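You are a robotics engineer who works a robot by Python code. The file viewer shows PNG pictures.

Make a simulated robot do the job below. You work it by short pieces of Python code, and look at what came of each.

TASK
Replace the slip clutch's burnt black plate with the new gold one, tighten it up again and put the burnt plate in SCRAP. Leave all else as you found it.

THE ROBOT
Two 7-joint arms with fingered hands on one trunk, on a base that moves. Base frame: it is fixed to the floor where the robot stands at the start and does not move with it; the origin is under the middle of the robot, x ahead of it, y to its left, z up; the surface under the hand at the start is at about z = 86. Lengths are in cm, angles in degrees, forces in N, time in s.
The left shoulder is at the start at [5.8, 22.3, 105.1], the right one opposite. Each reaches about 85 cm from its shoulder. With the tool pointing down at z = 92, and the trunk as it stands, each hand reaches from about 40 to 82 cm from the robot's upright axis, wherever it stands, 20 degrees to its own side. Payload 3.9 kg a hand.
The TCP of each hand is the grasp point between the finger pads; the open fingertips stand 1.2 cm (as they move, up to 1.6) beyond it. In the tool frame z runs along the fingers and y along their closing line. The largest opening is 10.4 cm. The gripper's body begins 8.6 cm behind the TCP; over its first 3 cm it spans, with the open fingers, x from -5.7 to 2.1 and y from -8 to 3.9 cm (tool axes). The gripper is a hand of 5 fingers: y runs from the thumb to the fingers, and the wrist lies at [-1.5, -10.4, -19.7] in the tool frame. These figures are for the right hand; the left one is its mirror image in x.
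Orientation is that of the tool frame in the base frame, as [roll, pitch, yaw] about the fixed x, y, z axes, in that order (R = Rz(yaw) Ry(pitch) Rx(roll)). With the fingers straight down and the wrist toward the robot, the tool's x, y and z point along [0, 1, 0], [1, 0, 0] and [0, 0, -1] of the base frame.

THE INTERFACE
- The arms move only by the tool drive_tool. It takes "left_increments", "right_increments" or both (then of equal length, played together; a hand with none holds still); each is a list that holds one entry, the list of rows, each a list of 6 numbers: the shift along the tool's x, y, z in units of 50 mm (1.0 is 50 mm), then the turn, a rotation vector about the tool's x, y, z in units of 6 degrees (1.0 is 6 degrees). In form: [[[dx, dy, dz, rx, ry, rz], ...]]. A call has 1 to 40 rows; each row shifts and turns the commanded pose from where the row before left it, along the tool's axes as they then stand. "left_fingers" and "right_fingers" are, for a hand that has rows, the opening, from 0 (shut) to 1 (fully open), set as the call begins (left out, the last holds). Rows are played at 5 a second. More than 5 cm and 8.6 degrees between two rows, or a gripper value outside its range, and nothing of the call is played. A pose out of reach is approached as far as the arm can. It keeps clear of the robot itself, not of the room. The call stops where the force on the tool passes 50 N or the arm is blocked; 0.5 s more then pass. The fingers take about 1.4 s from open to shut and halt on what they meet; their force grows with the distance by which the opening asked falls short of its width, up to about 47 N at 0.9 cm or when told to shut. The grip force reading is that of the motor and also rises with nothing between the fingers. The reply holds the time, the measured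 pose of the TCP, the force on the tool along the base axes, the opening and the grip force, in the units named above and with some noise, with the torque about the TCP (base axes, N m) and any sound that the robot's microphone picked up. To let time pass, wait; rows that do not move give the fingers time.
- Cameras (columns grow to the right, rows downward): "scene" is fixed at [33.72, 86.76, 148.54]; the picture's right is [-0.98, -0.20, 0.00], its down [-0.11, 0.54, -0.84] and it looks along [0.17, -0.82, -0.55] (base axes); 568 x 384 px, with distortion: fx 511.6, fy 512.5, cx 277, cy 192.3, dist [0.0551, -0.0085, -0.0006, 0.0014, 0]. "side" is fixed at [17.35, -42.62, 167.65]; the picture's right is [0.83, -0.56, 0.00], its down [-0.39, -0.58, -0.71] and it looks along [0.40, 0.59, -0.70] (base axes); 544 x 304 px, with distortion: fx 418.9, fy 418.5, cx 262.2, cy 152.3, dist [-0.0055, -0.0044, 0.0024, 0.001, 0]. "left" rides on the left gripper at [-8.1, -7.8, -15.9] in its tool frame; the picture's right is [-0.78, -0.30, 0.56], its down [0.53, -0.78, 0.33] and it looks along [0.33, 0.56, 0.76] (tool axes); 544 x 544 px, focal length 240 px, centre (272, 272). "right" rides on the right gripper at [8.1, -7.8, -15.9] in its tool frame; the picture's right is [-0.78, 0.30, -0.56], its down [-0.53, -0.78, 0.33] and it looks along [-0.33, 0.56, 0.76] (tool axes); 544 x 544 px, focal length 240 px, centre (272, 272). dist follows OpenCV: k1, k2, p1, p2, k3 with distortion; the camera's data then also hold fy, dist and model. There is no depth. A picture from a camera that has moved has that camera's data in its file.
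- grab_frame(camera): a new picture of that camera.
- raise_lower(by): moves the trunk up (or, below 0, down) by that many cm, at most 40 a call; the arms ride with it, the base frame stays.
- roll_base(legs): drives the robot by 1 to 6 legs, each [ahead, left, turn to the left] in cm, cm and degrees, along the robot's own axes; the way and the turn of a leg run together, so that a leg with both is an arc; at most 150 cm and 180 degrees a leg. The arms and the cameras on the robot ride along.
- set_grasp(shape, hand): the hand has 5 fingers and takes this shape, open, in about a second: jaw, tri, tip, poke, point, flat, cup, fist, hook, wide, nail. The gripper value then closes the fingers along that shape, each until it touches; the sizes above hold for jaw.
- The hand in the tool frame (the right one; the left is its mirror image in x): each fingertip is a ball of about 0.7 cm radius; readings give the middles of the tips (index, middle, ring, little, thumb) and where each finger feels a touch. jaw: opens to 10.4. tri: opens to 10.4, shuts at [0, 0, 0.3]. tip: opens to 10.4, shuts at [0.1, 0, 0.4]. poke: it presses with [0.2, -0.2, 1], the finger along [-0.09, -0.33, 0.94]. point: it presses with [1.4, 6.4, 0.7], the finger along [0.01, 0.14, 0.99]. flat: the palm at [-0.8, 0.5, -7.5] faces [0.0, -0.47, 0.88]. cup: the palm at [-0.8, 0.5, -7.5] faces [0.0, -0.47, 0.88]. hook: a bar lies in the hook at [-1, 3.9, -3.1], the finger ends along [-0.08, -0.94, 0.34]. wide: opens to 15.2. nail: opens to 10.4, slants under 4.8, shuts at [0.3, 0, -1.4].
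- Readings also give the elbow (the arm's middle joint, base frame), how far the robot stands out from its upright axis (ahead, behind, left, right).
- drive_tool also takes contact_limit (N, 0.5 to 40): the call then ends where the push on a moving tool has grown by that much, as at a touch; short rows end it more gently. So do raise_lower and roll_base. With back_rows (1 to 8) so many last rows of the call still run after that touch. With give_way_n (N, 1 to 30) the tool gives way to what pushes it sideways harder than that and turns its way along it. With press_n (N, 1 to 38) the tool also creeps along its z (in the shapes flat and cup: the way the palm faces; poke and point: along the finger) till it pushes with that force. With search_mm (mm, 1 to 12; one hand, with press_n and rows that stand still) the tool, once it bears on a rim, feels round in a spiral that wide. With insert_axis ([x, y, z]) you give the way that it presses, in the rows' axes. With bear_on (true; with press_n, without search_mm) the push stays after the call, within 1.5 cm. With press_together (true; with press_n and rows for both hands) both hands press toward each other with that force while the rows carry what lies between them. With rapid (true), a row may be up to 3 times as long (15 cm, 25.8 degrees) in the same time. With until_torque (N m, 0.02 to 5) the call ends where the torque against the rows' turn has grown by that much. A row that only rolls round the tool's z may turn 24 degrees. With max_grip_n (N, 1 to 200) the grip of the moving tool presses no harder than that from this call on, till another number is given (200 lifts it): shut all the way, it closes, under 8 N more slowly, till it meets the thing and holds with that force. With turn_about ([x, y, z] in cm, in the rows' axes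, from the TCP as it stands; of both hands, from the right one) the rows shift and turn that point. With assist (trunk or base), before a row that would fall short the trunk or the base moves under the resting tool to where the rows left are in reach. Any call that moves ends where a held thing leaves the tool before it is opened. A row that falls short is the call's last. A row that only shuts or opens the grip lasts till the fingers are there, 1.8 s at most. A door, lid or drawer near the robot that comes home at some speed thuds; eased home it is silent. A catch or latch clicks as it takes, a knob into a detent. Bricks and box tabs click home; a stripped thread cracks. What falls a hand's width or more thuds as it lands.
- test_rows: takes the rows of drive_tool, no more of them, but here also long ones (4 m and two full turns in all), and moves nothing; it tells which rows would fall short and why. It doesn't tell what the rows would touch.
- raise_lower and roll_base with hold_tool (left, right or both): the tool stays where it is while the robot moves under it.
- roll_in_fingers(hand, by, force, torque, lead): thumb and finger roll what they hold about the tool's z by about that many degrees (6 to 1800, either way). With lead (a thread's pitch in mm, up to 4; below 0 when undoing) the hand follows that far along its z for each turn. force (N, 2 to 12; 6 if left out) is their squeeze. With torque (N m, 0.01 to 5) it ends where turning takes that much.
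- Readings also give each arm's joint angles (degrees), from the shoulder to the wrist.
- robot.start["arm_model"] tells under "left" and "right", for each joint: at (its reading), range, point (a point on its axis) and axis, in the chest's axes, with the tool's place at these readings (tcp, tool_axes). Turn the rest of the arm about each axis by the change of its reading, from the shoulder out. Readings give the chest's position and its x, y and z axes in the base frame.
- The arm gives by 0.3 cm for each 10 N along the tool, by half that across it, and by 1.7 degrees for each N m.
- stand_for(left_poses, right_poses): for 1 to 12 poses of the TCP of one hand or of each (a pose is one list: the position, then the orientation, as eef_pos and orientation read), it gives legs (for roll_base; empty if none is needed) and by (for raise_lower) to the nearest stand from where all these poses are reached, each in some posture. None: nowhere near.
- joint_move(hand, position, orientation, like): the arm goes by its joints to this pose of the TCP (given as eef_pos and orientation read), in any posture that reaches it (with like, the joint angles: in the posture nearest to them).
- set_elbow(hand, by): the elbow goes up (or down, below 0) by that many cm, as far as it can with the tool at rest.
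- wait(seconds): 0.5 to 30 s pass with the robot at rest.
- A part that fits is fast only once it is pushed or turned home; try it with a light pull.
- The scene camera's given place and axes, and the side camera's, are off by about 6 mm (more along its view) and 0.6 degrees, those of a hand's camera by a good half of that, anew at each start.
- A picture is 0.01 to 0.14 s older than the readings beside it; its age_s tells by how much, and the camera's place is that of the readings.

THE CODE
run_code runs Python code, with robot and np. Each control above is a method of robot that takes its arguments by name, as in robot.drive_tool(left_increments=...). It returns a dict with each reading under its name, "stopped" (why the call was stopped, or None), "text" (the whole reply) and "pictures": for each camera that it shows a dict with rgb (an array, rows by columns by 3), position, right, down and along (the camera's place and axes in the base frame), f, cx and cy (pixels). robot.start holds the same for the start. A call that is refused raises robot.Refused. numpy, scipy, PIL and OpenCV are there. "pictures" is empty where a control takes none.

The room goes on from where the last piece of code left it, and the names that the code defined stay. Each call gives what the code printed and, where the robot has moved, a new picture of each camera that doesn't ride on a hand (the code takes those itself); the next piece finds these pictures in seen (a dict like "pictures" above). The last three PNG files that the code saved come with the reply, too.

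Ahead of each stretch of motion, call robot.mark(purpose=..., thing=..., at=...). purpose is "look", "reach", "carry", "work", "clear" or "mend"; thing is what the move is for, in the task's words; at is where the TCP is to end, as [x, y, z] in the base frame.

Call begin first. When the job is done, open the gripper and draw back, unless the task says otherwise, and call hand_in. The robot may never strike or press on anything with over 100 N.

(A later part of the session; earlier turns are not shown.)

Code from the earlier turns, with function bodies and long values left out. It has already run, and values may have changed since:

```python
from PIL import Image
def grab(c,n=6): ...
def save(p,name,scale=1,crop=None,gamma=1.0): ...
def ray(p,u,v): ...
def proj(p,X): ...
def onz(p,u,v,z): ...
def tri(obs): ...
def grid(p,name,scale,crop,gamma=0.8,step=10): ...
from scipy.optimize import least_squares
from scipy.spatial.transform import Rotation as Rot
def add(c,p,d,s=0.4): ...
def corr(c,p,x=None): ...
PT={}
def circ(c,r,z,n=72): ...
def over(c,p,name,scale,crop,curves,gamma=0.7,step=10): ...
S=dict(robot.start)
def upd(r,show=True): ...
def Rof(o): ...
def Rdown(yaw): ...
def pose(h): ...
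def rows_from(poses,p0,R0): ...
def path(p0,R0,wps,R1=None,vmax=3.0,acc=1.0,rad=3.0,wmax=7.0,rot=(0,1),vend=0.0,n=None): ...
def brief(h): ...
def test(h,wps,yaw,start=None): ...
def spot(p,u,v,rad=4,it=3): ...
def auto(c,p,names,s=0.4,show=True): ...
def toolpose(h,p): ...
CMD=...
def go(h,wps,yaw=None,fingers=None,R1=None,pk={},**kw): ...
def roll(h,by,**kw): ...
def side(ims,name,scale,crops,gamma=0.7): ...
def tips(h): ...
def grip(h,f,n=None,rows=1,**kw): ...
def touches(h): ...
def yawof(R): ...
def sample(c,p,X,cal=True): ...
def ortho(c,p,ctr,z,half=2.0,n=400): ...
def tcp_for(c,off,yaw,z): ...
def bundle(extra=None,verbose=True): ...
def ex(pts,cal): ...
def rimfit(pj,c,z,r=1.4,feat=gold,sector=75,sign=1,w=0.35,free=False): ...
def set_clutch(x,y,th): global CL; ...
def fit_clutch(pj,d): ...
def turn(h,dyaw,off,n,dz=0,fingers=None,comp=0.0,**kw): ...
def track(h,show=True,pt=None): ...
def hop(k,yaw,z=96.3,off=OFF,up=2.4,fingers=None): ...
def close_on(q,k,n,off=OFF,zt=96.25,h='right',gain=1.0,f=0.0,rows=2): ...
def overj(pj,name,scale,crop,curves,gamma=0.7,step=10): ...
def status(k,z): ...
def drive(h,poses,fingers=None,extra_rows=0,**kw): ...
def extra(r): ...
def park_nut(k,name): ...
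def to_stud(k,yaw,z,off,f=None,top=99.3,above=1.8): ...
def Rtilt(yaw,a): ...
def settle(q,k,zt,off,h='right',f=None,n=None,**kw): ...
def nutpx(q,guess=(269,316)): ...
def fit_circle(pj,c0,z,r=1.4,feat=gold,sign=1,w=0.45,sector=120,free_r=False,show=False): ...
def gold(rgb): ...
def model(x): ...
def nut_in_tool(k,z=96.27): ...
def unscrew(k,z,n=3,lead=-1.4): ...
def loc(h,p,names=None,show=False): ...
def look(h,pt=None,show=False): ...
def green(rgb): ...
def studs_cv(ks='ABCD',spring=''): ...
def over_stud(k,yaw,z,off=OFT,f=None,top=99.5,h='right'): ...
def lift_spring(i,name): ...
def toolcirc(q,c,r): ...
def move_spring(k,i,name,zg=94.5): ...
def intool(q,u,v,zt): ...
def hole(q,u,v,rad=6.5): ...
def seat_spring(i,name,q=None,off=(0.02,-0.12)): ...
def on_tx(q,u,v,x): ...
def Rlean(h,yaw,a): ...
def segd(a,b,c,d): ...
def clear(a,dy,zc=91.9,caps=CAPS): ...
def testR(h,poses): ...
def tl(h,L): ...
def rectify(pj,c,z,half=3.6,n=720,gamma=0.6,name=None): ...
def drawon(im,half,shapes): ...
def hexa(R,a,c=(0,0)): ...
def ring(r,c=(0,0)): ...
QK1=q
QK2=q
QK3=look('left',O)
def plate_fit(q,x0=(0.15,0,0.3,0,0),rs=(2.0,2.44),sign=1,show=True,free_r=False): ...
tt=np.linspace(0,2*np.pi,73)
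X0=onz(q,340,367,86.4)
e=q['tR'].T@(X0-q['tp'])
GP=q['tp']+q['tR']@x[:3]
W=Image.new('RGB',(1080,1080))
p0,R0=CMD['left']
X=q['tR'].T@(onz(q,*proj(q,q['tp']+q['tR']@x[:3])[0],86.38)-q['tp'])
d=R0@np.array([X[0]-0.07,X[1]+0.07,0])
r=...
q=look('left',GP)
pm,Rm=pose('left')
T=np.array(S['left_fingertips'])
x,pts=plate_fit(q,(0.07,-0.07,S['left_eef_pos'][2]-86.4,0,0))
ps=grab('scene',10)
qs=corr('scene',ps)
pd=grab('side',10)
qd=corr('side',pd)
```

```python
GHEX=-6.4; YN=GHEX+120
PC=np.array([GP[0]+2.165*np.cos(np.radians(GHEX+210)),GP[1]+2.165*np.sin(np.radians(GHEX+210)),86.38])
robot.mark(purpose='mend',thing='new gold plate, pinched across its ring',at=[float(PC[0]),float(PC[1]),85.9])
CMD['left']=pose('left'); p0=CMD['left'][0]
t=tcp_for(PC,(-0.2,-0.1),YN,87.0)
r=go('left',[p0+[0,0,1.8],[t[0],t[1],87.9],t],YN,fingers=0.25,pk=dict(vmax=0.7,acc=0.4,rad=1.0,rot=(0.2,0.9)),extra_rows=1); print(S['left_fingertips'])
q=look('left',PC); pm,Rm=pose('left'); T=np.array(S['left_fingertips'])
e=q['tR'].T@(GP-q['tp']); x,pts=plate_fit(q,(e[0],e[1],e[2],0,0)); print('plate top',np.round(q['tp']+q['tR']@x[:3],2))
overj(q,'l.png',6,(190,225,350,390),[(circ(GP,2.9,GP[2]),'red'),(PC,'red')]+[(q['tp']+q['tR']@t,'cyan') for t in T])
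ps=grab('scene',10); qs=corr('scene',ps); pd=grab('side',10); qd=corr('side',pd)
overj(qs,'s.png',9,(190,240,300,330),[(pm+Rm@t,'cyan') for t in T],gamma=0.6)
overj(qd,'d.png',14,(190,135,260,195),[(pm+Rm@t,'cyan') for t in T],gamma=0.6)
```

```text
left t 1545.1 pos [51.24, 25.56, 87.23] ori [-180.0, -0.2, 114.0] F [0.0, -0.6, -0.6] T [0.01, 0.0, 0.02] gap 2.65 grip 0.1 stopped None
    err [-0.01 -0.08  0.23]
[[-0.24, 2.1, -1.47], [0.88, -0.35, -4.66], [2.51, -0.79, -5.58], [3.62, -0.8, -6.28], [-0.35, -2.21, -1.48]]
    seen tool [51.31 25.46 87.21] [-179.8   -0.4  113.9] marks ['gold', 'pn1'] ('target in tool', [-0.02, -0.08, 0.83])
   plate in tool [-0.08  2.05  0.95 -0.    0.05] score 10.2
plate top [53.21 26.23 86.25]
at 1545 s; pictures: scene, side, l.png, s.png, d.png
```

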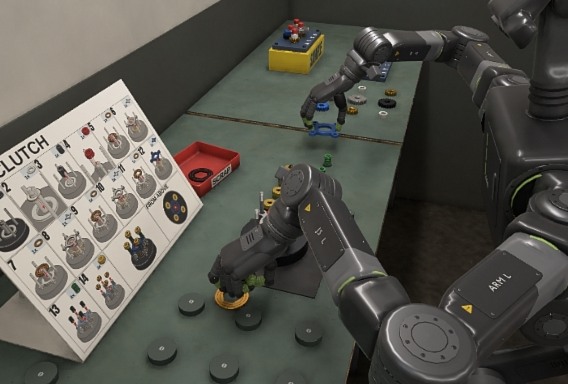

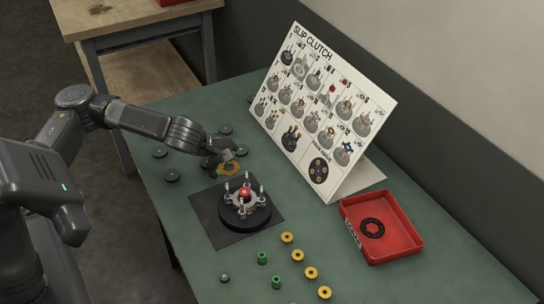

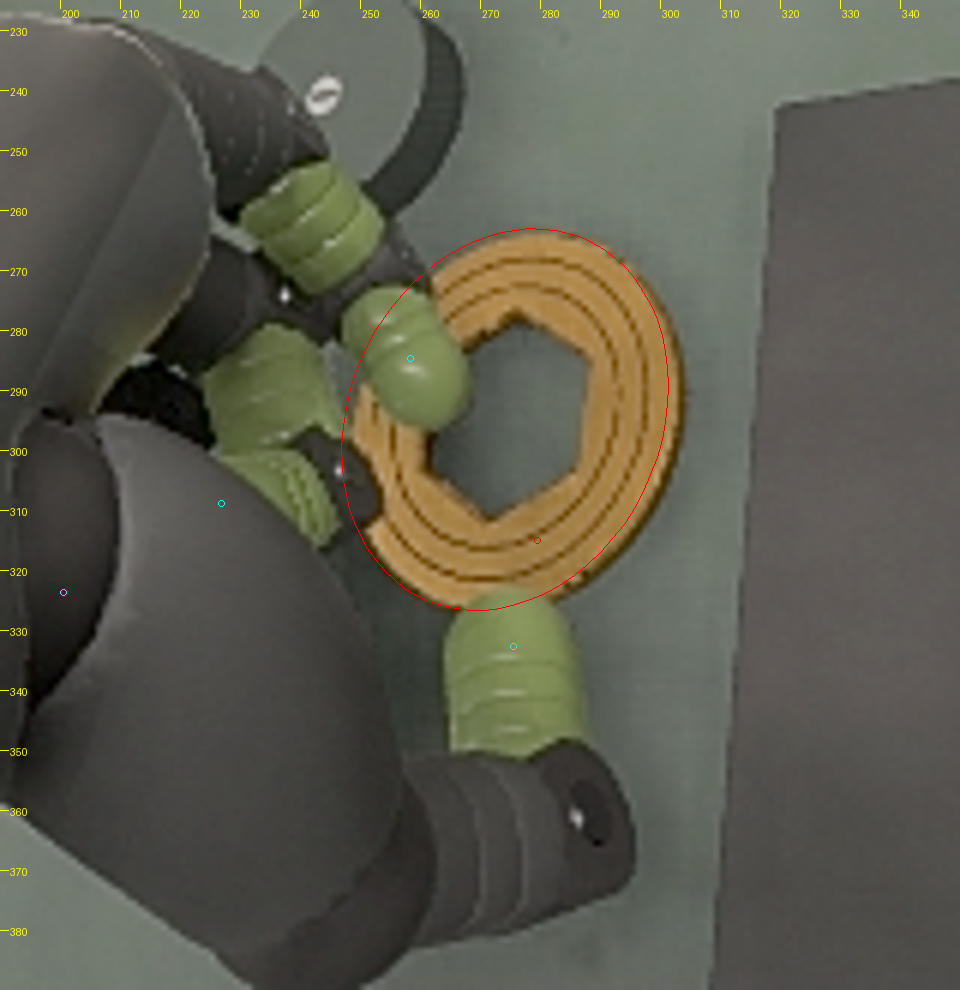

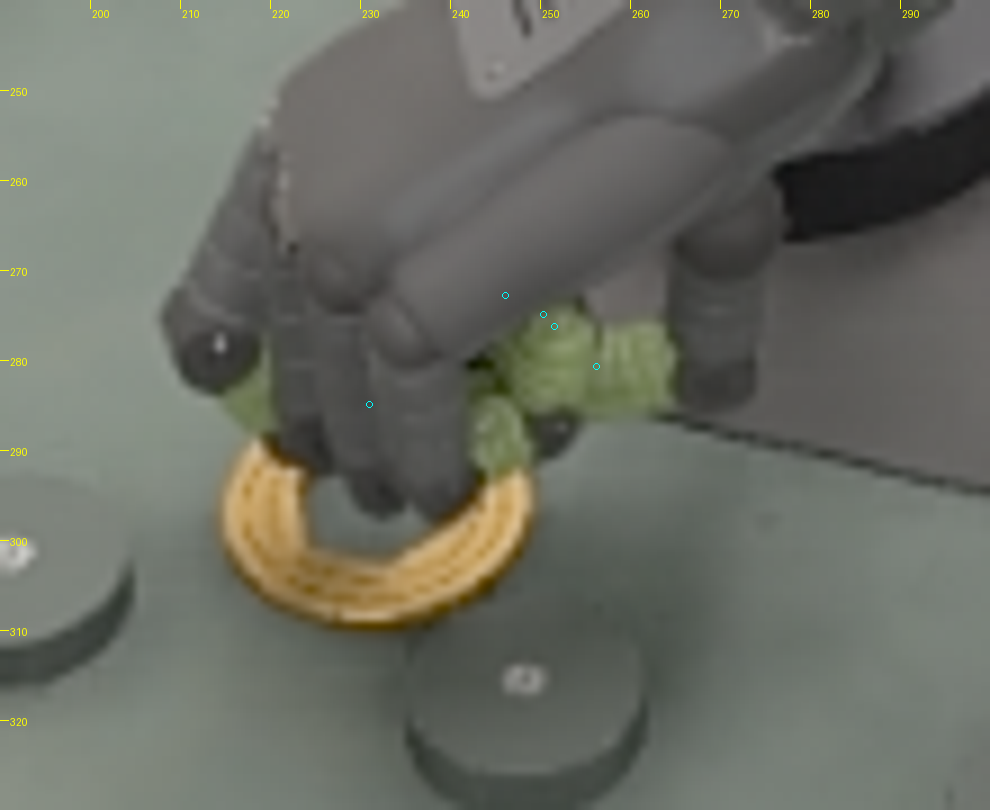

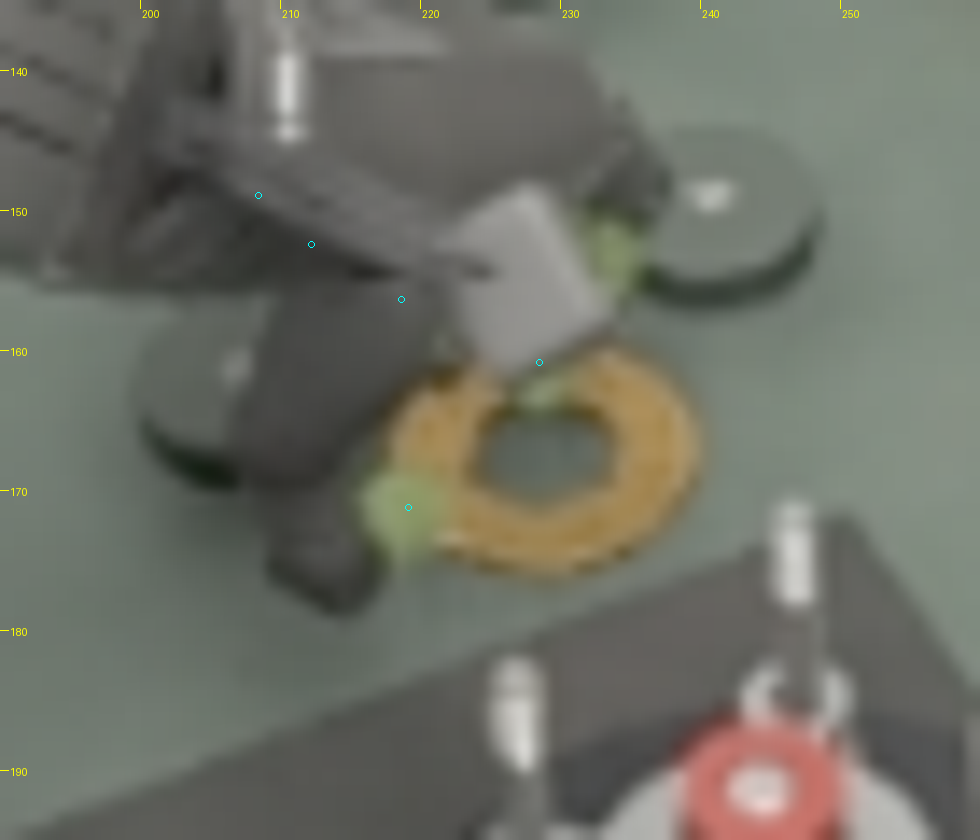

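```python
p0,R0=CMD['left']
d=R0@np.array([0.2,-0.17,0]); d[2]=0
r=go('left',[p0+d+[0,0,-0.5],p0+d+[0,0,-1.55]],pk=dict(vmax=0.4,acc=0.3,vend=0.2,rad=0.3),contact_limit=3)
r=drive('left',[],None,extra_rows=4,press_n=3); tips('left'); CMD['left']=(pose('left')[0],R0)
q=look('left',PC); pm,Rm=pose('left'); T=np.array(S['left_fingertips'])
e=q['tR'].T@(GP-q['tp']); x,pts=plate_fit(q,(e[0],e[1],e[2],0,0)); print('plate top',np.round(q['tp']+q['tR']@x[:3],2))
overj(q,'l.png',6,(190,225,350,390),[(circ(GP,2.9,GP[2]),'red'),(PC,'red')]+[(q['tp']+q['tR']@t,'cyan') for t in T])
```

```text
left t 1546.5 pos [51.04, 25.73, 85.62] ori [-179.9, -0.2, 114.0] F [-0.3, -0.5, -0.2] T [0.0, 0.0, -0.01] gap 2.65 grip 0.1 stopped None
    err [ 0.03 -0.03  0.17]
left t 1547.9 pos [51.07, 25.65, 85.39] ori [179.9, -0.2, 114.0] F [-0.2, 0.5, 4.6] T [0.07, -0.08, 0.0] gap 2.64 grip 0.2 stopped None
    tips [-0.24, 1.95, -1.46] [-0.35, -2.21, -1.48] touch ['left_touch: [[-0.02, 3.68, -1.31], -, -, -, -]'] ['left_mean force: [-0.01, 0.09, 1.47]']
    seen tool [51.15 25.61 85.45] [179.9  -0.2 113.9] marks ['gold', 'pn1'] ('target in tool', [-0.2, 0.01, -0.93])
   plate in tool [-0.26  2.15 -0.76 -0.11 -0.98] score 9.22
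plate top [53.22 26.24 86.21]
at 1548 s; pictures: scene, side, l.png
```

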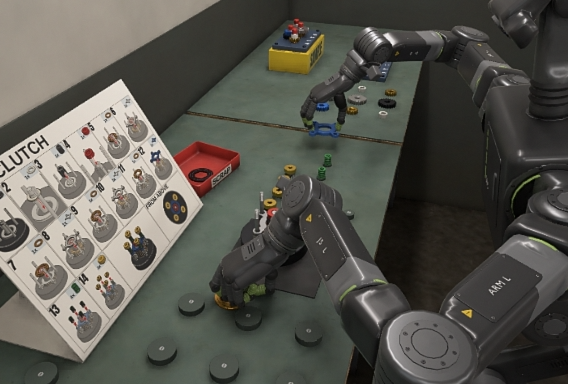

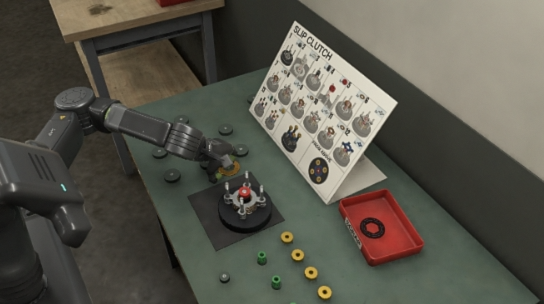

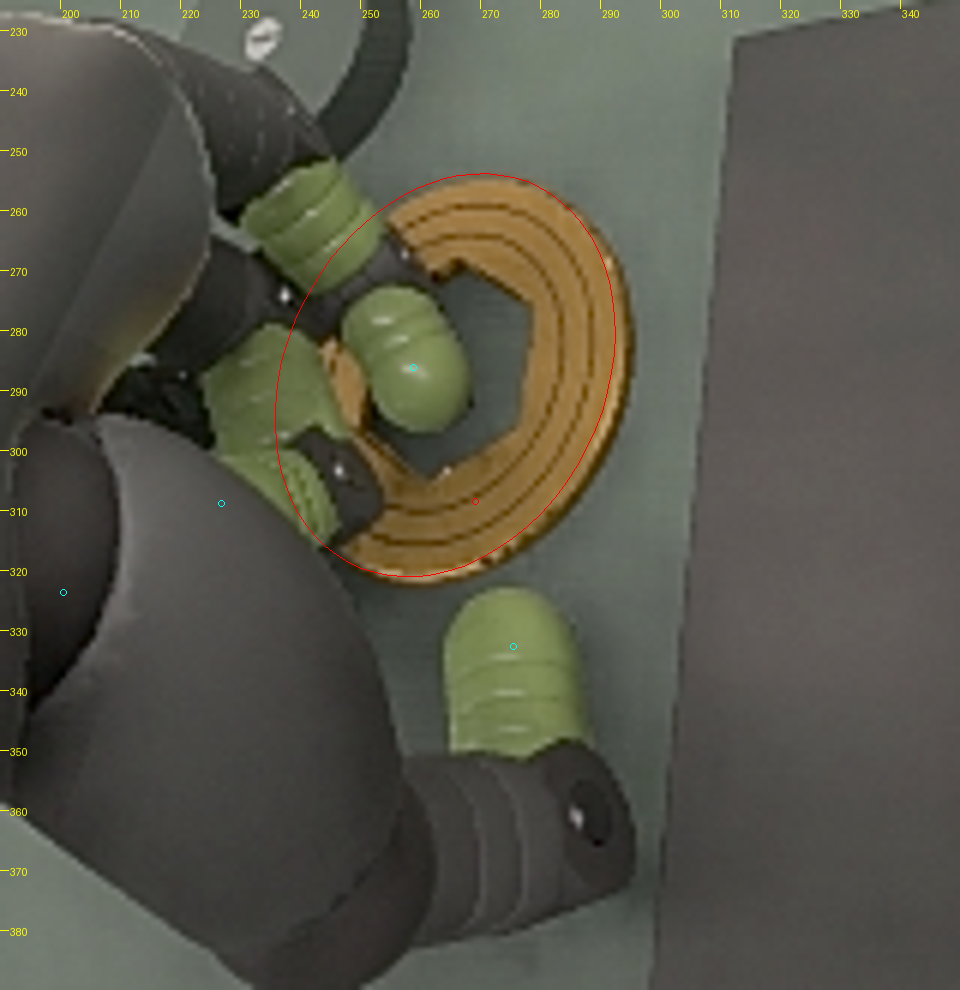

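```python
r=drive('left',[],0.195,extra_rows=7,press_n=3.5); tips('left'); CMD['left']=(pose('left')[0],R0)
q=look('left',PC); pm,Rm=pose('left'); T=np.array(S['left_fingertips'])
e=q['tR'].T@(GP-q['tp']); x,pts=plate_fit(q,(e[0],e[1],e[2],0,0)); print('plate top',np.round(q['tp']+q['tR']@x[:3],2))
overj(q,'l.png',6,(190,225,350,390),[(circ(GP,2.9,GP[2]),'red'),(PC,'red')]+[(q['tp']+q['tR']@t,'cyan') for t in T])
```

```text
left t 1549.9 pos [51.03, 25.64, 85.39] ori [180.0, 0.0, 113.9] F [-0.9, -0.4, 4.3] T [0.02, -0.06, -0.02] gap 2.17 grip 0.0 stopped None
    tips [-0.17, 1.77, -1.38] [-0.32, -1.99, -1.5] touch ['left_touch: [[-0.58, 1.42, -0.69], -, -, -, -]'] ['left_mean force: [-0.69, -0.4, 3.51]']
    seen tool [51.1  25.59 85.45] [-180.    -0.2  113.9] marks ['gold', 'pn1'] ('target in tool', [-0.21, 0.06, -0.94])
   plate in tool [-0.27  2.18 -0.8  -0.57 -0.62] score 9.53
plate top [53.21 26.22 86.25]
at 1550 s; pictures: scene, side, l.png
```

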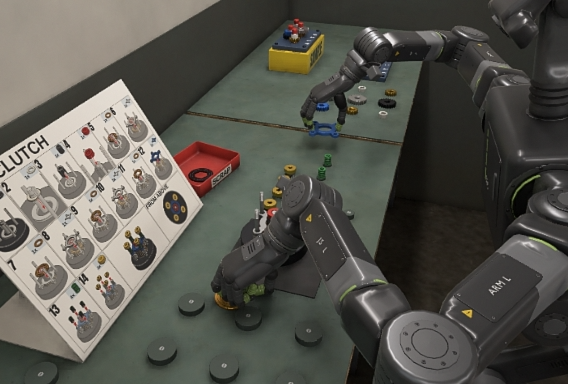

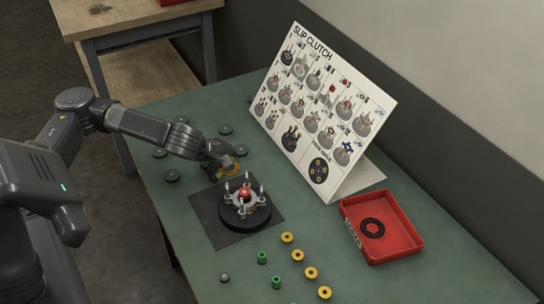

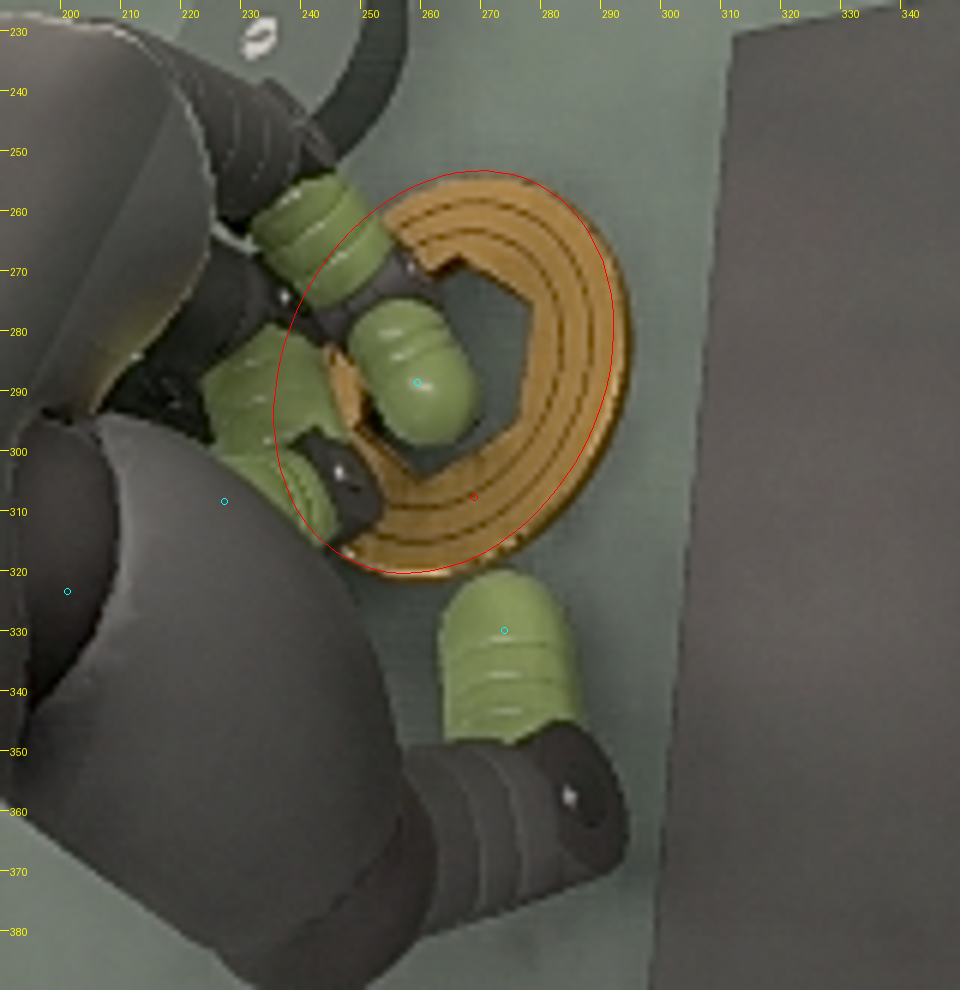

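```python
p0,R0=CMD['left']
ps_=[]
for f in (0.5,1.0):
    R1=R0@Rot.from_euler('x',-2.2*f,degrees=True).as_matrix(); c=np.array([0,0,-0.7]); ps_.append((p0+R0@c-R1@c,R1))
r=drive('left',ps_,None,extra_rows=3,press_n=3.5); tips('left')
r=drive('left',[],0.0,extra_rows=5,max_grip_n=6,press_n=3); tips('left')
q=look('left',PC); pm,Rm=pose('left'); T=np.array(S['left_fingertips'])
e=q['tR'].T@(GP-q['tp']); x,pts=plate_fit(q,(e[0],e[1],e[2],2,0)); print('plate top',np.round(q['tp']+q['tR']@x[:3],2))
overj(q,'l.png',6,(190,225,350,390),[(circ(GP,2.9,GP[2]),'red'),(PC,'red')]+[(q['tp']+q['tR']@t,'cyan') for t in T])
```

```text
left t 1551.1 pos [51.03, 25.66, 85.44] ori [178.0, -0.4, 113.9] F [0.2, -0.6, 2.8] T [0.0, -0.07, 0.02] gap 2.07 grip 0.0 stopped None
    tips [-0.28, 1.85, -1.31] [-0.32, -1.99, -1.5] touch ['left_touch: [[-0.57, 1.38, -0.55], -, -, -, -]'] ['left_mean force: [-0.69, -0.27, 4.0]']
left t 1552.9 pos [51.07, 25.67, 85.41] ori [178.1, -0.4, 113.9] F [0.1, -0.2, 2.3] T [-0.03, 0.07, -0.01] gap 0.98 grip 6.7 stopped None
    tips [-0.36, 1.09, -1.25] [-0.34, -1.36, -1.49] touch ['left_touch: [[-0.07, 0.61, -0.81], -, -, -, [0.01, -0.91, -0.88]]'] ['left_mean force: [-0.25, 0.26, 2.8]']
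    seen tool [51.14 25.6  85.48] [178.1  -0.5 113.8] marks ['gold', 'pn1'] ('target in tool', [-0.2, 0.04, -0.9])
   plate in tool [-0.92  1.36 -2.25 11.34 -6.26] score 2.45
plate top [52.7  25.27 87.76]
at 1553 s; pictures: scene, side, l.png
```

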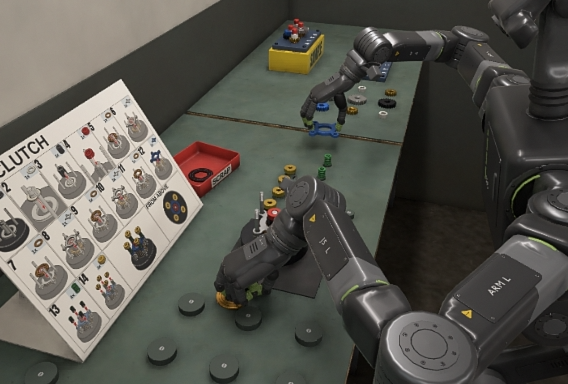

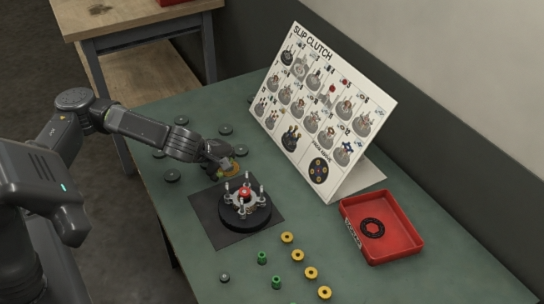

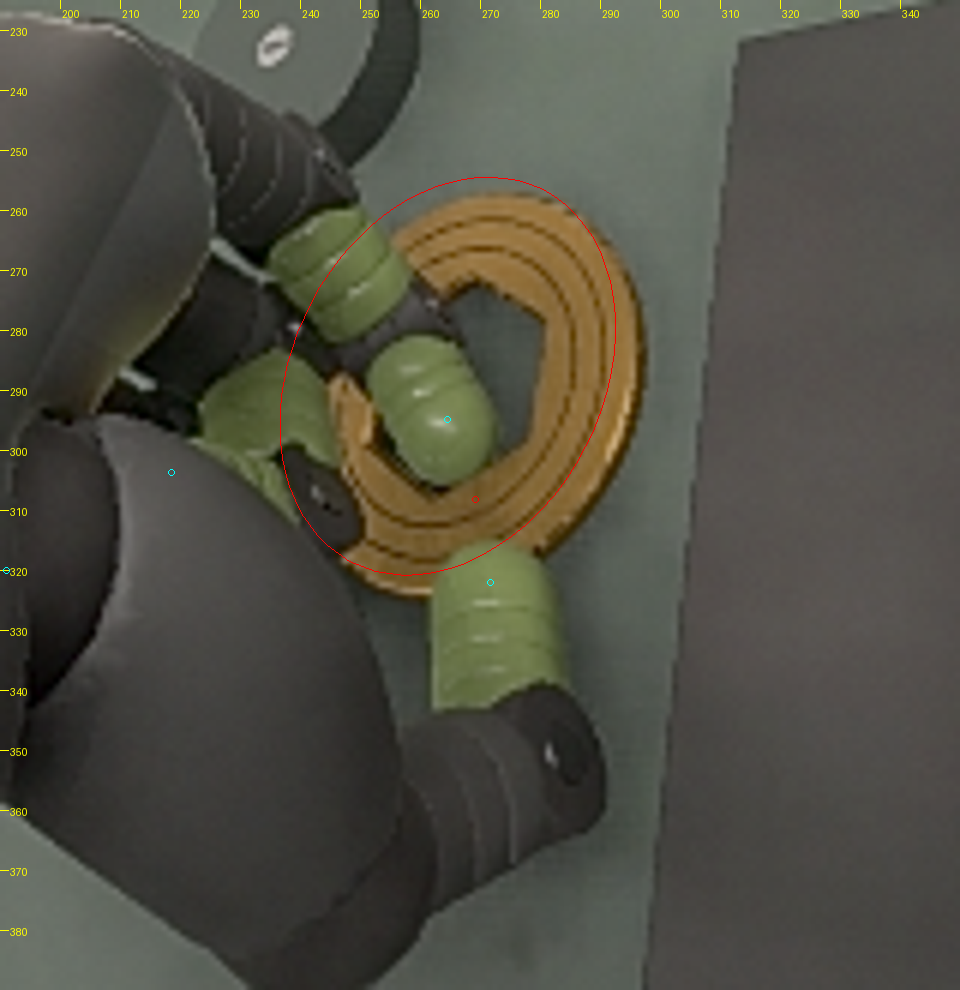

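```python
robot.mark(purpose='mend',thing='new gold plate, back onto its stand',at=[57.1,28.8,86.5])
p0,R0=CMD['left']
r=go('left',[p0+[0,0,2.2]],pk=dict(vmax=0.4,acc=0.2),contact_limit=6); tips('left')
q=look('left',PC); pm,Rm=pose('left'); T=np.array(S['left_fingertips'])
x,pts=plate_fit(q,(-0.25,1.95,-0.8,3,0)); print('plate top',np.round(q['tp']+q['tR']@x[:3],2))
overj(q,'l.png',6,(190,225,350,390),[(pts(x,2.9,tt),'red')]+[(q['tp']+q['tR']@t,'cyan') for t in T])
ps=grab('scene',10); qs=corr('scene',ps)
overj(qs,'s.png',9,(190,240,300,330),[(pts(x,2.9,tt),'red')],gamma=0.6)
```

```text
left t 1554.9 pos [50.99, 25.8, 87.5] ori [178.1, -0.4, 113.9] F [0.0, 1.0, -0.4] T [0.0, 0.02, 0.01] gap 0.88 grip 5.7 stopped None
    err [-0.08  0.13 -0.11]
    tips [-0.36, 1.09, -1.25] [-0.34, -1.36, -1.49] touch ['left_touch: [[0.12, 0.61, -0.81], -, -, -, [0.04, -0.84, -0.71]]'] []
    seen tool [51.1  25.62 87.63] [178.2  -0.6 113.9] marks ['gold', 'pn1'] ('target in tool', [-0.25, 0.01, 1.25])
   plate in tool [-0.07  2.18 -0.76 -3.94 -9.88] score 2.52
plate top [53.09 26.42 88.45]
at 1555 s; pictures: scene, side, l.png, s.png
```

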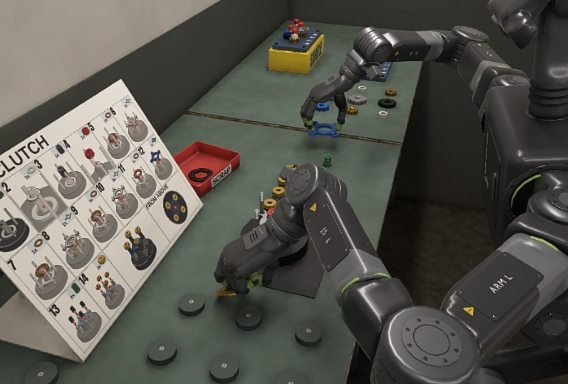

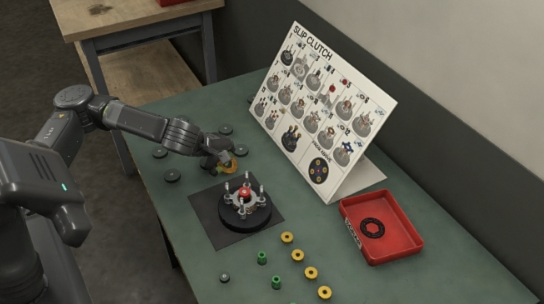

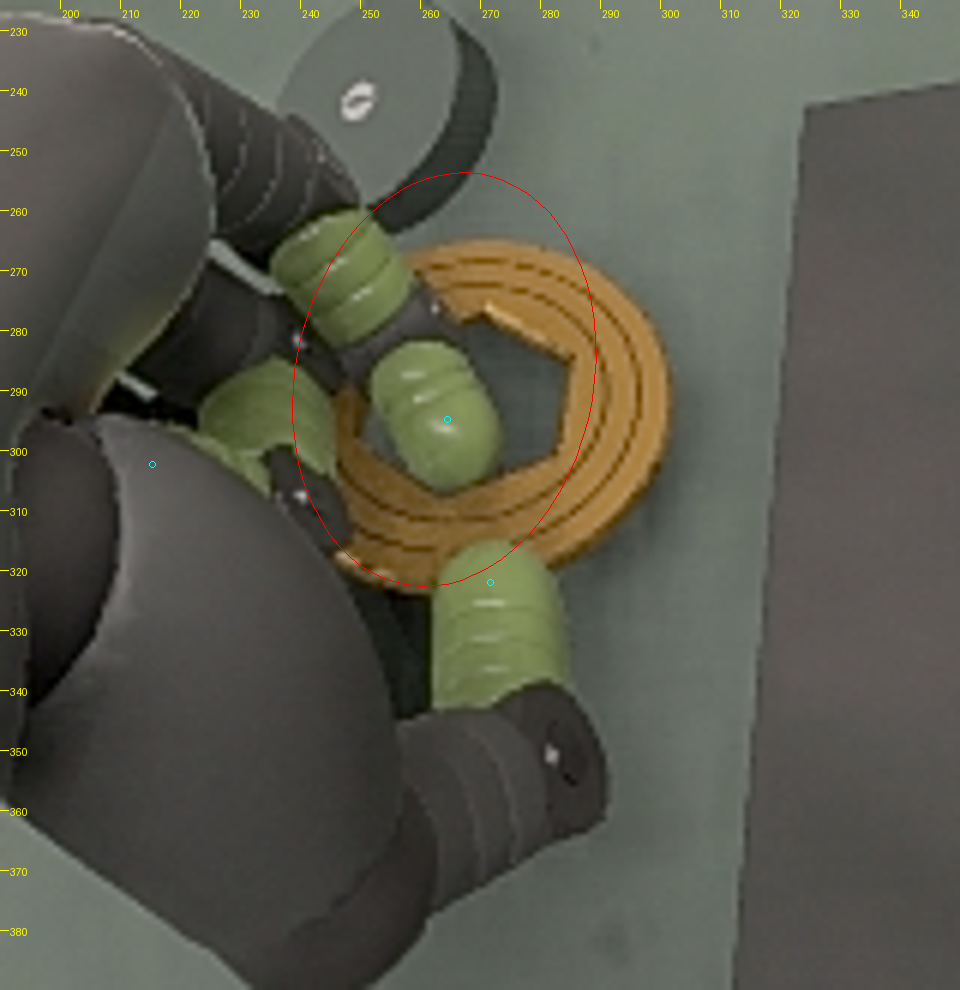

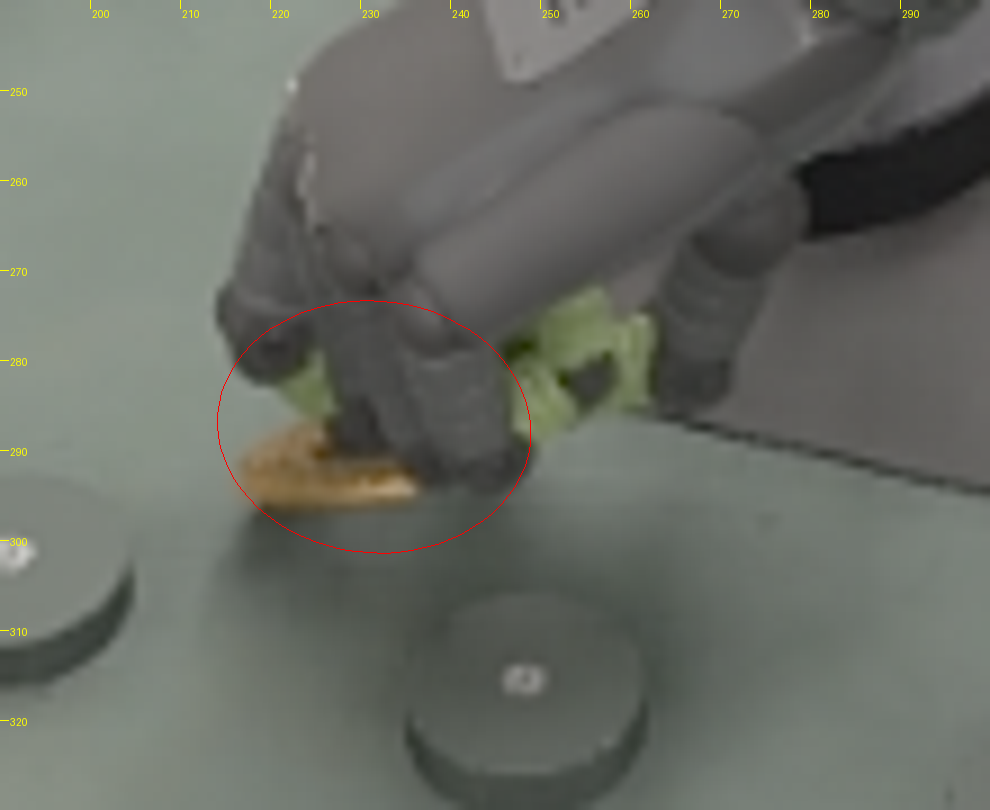

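```python
def plate_pts_fit(q,x0,edge,hexv=None):
    # fit outline points (px) of the top face and hexagon corners
    def model(x,P):
        R=Rot.from_euler('zxy',[x[5],x[3],x[4]],degrees=True).as_matrix()
        return q['tp']+(x[:3]+P@R.T)@q['tR'].T
    t=np.linspace(0,2*np.pi,720); C=np.stack([2.9*np.cos(t),2.9*np.sin(t),0*t],1)
    H=np.array([[1.65*np.cos(np.radians(60*i)),1.65*np.sin(np.radians(60*i)),0] for i in range(6)])
    def f(x):
        uv=proj(q,model(x,C)); e=[np.min(np.hypot(*(uv-p).T)) for p in edge]
        if hexv is not None:
            uv=proj(q,model(x,H))
            for p in hexv: i=np.argmin(np.hypot(*(uv-p).T)); e+=list(uv[i]-p)
        return np.array(e)
    s=least_squares(f,np.array(x0,float),diff_step=1e-3,x_scale=[.1,.1,.1,3,3,3]); print(np.round(s.x,2),np.round(np.abs(s.fun).max(),2)); return s.x
edge=np.array([(410,258),(490,240),(570,250),(640,305),(673,390),(655,480),(600,540),(430,590),(360,572)])/6+[190,225]
hexv=np.array([(488,305),(577,355),(557,455),(446,493),(360,440)])/6+[190,225]
x6=plate_pts_fit(q,(-0.25,1.9,-0.4,12,10,1),edge,hexv)
x,pts=plate_fit(q,x6[:5]); P=pts(x,2.9,tt); print('centre',np.round(q['tp']+q['tR']@x[:3],2),'lowest',np.round(P[np.argmin(P[:,2])],2),'highest',np.round(P[np.argmax(P[:,2])],2))
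overj(q,'l.png',6,(190,225,350,390),[(P,'red')])
overj(qs,'s.png',9,(190,240,300,330),[(P,'red')],gamma=0.6)
```

```text
[-0.25  1.83 -0.24  5.14 28.07 -3.34] 1.43
   plate in tool [-0.15  1.98 -0.06  4.79 27.54] score 7.74
centre [52.96 26.28 87.75] lowest [54.26 24.08 86.38] highest [51.66 28.48 89.12]
at 1555 s; pictures: l.png, s.png
```

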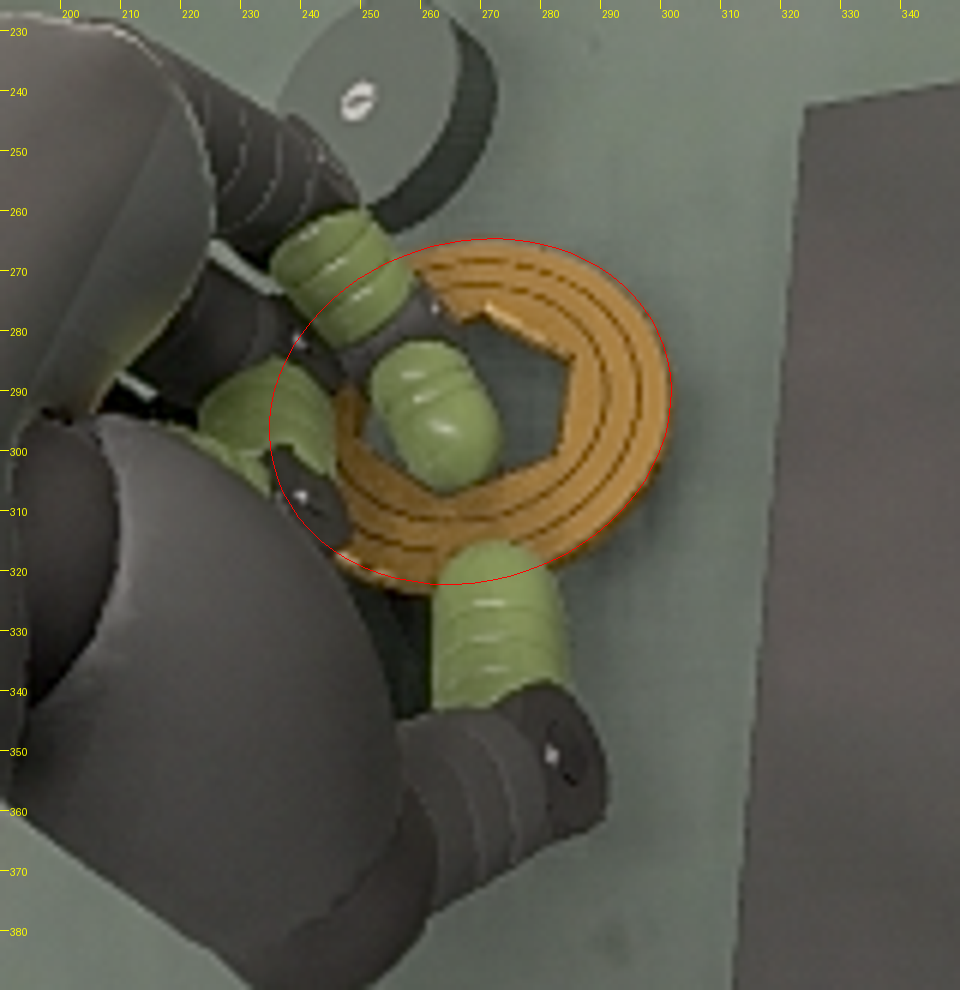

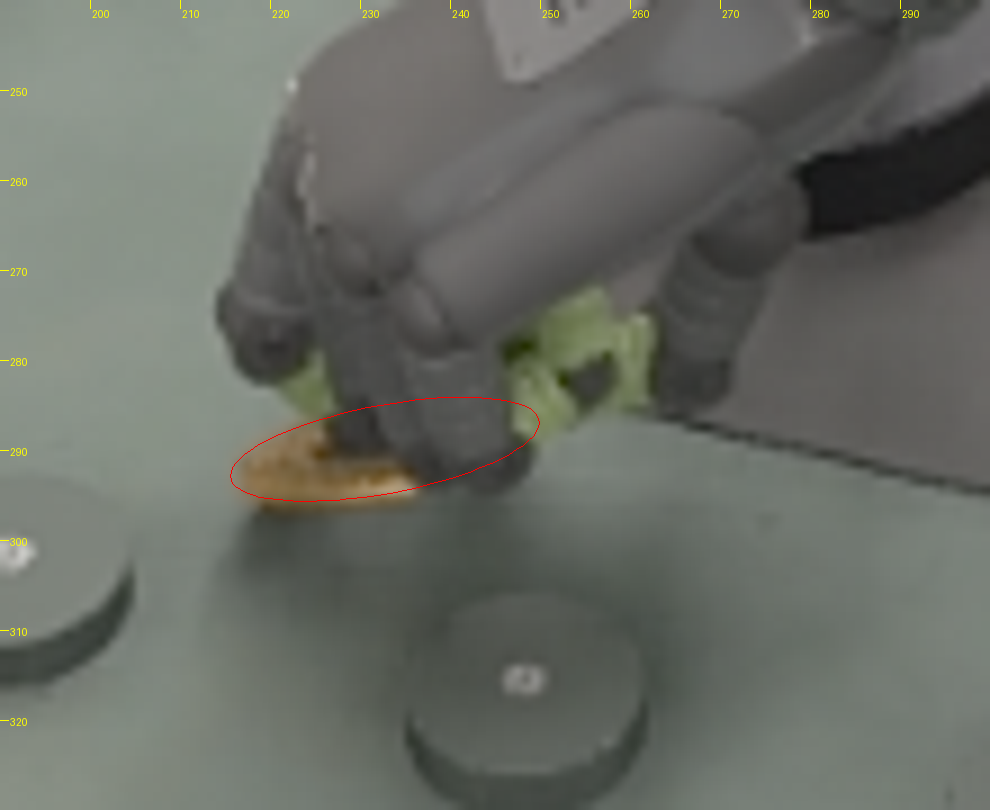

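```python
M=PT['pm1']; p0,R0=CMD['left']
d=np.array([M[0]-52.98,M[1]-26.2,0])
robot.mark(purpose='mend',thing='new gold plate, onto the nearest stand',at=[float(p0[0]+d[0]),float(p0[1]+d[1]),86.5])
r=go('left',[p0+d*0.6+[0,0,0.1],p0+d+[0,0,-0.25]],pk=dict(vmax=0.45,acc=0.2,rad=1.5),contact_limit=5); tips('left')
q=look('left',M)
best=None
for ty in (0,8,16):
    x,pts=plate_fit(q,(-0.2,1.95,-0.55,4,ty))
P=pts(x,2.9,tt); print('centre',np.round(q['tp']+q['tR']@x[:3],2))
overj(q,'l.png',6,(190,225,350,390),[(P,'red'),(M,'cyan')])
ps=grab('scene',10); qs=corr('scene',ps)
overj(qs,'s.png',9,(195,260,305,345),[(P,'red')],gamma=0.6)
```

```text
left t 1558.4 pos [47.18, 30.2, 87.27] ori [178.1, -0.4, 113.9] F [0.4, 0.5, -0.5] T [-0.03, 0.01, 0.0] gap 0.82 grip 6.0 stopped None
    err [-0.09  0.04 -0.09]
    tips [-0.28, 1.01, -1.35] [-0.34, -1.36, -1.49] touch ['left_touch: [[-0.11, 0.51, -0.76], -, -, -, [-0.14, -0.88, -0.67]]'] []
    seen tool [47.3  30.16 87.31] [178.2  -0.4 113.9] marks ['gold', 'pfar', 'pn1'] ('target in tool', [-0.28, 1.92, 0.3])
   plate in tool [-0.31  1.83 -0.44  4.74  8.73] score 9.05
   plate in tool [-0.31  1.83 -0.44  4.74  8.73] score 9.05
   plate in tool [-0.31  1.83 -0.44  4.73  8.72] score 9.05
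centre [49.09 30.61 87.8 ]
at 1558 s; pictures: scene, side, l.png, s.png
```

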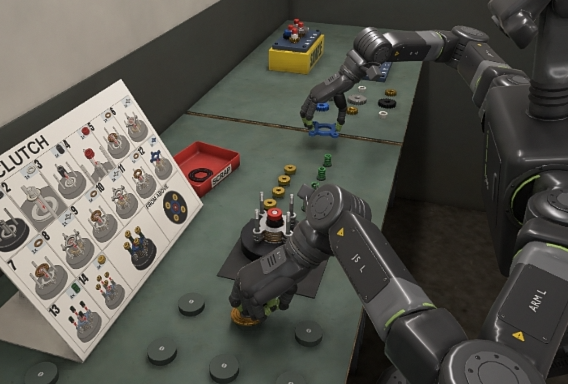

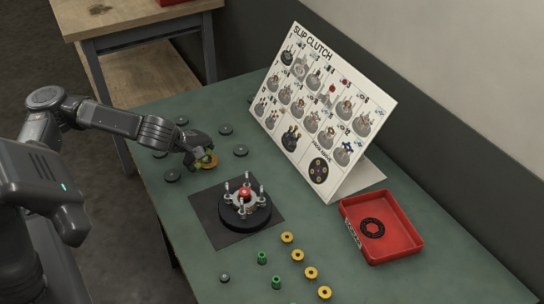

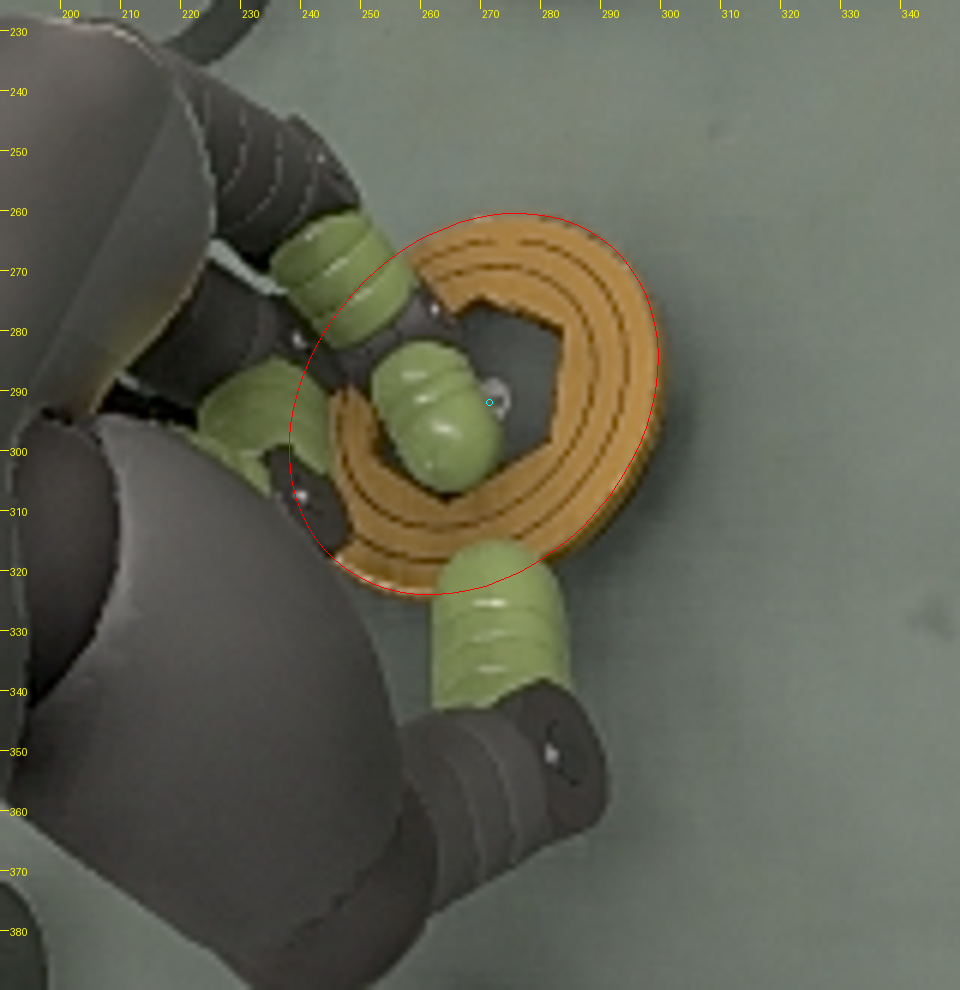

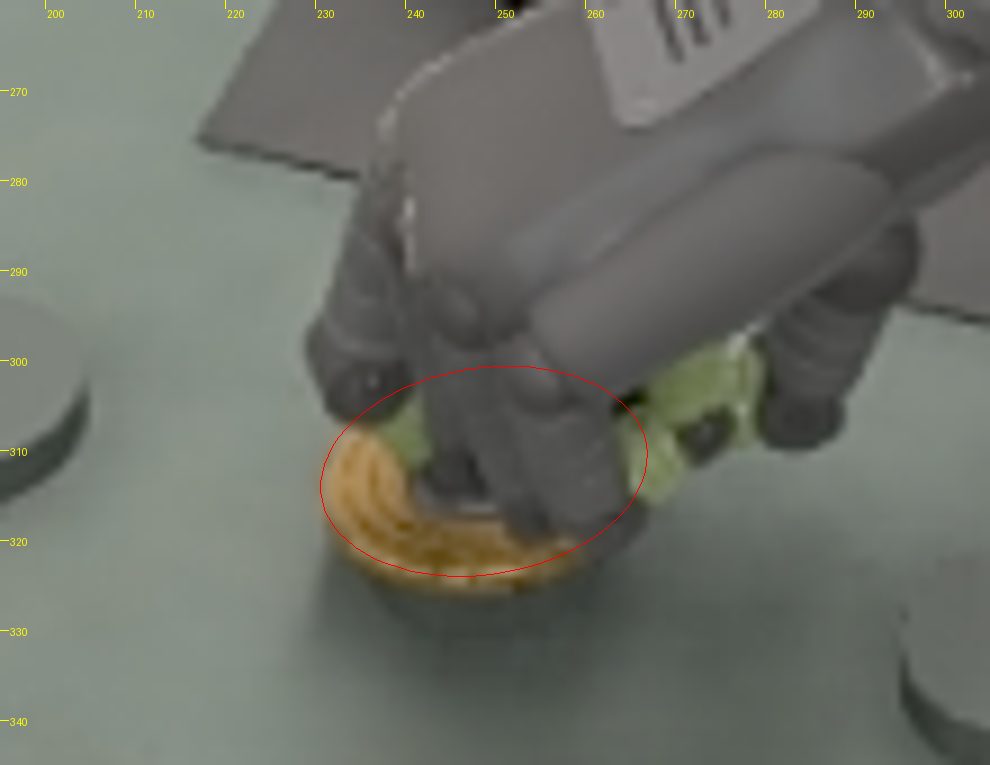

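```python
p0,R0=CMD['left']
r=go('left',[p0+[0.05,0.05,-0.65]],pk=dict(vmax=0.2,acc=0.2),contact_limit=2.5); tips('left')
r=grip('left',0.17,rows=1)
robot.mark(purpose='mend',thing='new gold plate, gripped anew by its rim',at=[float(M[0]),float(M[1]),87.75])
p0,R0=CMD['left']; t=tcp_for(M,(0.1,-0.05),71,90.6)
r=go('left',[p0+[0,0,2.6],t],71,pk=dict(vmax=0.9,acc=0.3,rad=1.5,rot=(0.3,1.0)))
r=upd(robot.set_grasp(shape='jaw',hand='left'))
q=look('left',M)
e=q['tR'].T@(M+[0,0,0.35]-q['tp']); x,pts=plate_fit(q,(e[0],e[1],e[2],0,0)); G2=q['tp']+q['tR']@x[:3]; print('centre',np.round(G2,2))
G2=onz(q,*proj(q,G2)[0],87.42); print(np.round(G2,2))
def hex_angle(q,c,z,R=1.65,feat=gold):
    best=[]
    for a in np.arange(-30,30,0.25):
        s=0
        H=np.array(hexa(R,a))
        t=np.linspace(0.1,0.9,9)[:,None]
        E=np.concatenate([H[i]+(H[i+1]-H[i])*t for i in range(6)]); N=np.concatenate([np.tile((H[i]+H[i+1])/np.linalg.norm(H[i]+H[i+1]),(9,1)) for i in range(6)])
        X=lambda k: np.c_[c[0]+(E+N*k)[:,0],c[1]+(E+N*k)[:,1],np.full(len(E),z)]
        best.append((float((feat(sample(None,q,X(0.05),False))-feat(sample(None,q,X(-0.12),False))).mean()),a))
    return max(best)[1]
GHEX=hex_angle(q,G2,87.42); print('hex',GHEX)
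drawon(rectify(q,G2,87.42,half=3.4,n=800,gamma=0.8),3.4,[(hexa(1.65,GHEX),'red'),(ring(2.9),'red')]).save('w.png')
```

```text
left t 1559.8 pos [47.26, 30.35, 86.71] ori [178.2, -0.4, 113.9] F [0.0, 0.8, 1.0] T [-0.02, 0.0, 0.02] gap 0.88 grip 5.9 stopped stopped in row 4 (left hand): the force on the tool changed by as much as was asked; the commanded pose now lies on the row's line, as far along as the tool got
    tips [-0.28, 1.01, -1.35] [-0.34, -1.36, -1.49] touch ['left_touch: [[-0.13, 0.47, -0.78], -, -, -, [-0.29, -0.9, -0.77]]'] []
left t 1561.2 pos [47.27, 30.33, 86.7] ori [178.2, -0.4, 113.9] F [-0.6, 0.1, -0.8] T [-0.02, -0.03, 0.0] gap 1.71 grip 0.1 stopped None
    err [-0.05  0.12 -0.01]
    tips [-0.27, 1.54, -1.2] [-0.31, -1.71, -1.46] touch [] ['left_mean force: [0.07, 0.21, 0.34]']
left t 1564.0 pos [49.21, 30.54, 90.65] ori [-179.8, -0.3, 71.1] F [0.7, 0.4, 0.4] T [0.02, 0.01, -0.01] gap 1.71 grip 0.1 stopped None
    err [ 0.01 -0.04  0.05]
    seen tool [49.21 30.51 90.79] [-179.7   -0.5   71.2] marks ['pm1', 'pm2', 'pm3', 'pn1'] ('target in tool', [0.13, -0.07, 3.72])
   plate in tool [ 0.05 -0.09  3.3  -0.08 -0.57] score 12.19
centre [49.14 30.62 87.49]
[49.18 30.64 87.42]
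hex -9.75
at 1565 s; pictures: scene, side, w.png
```

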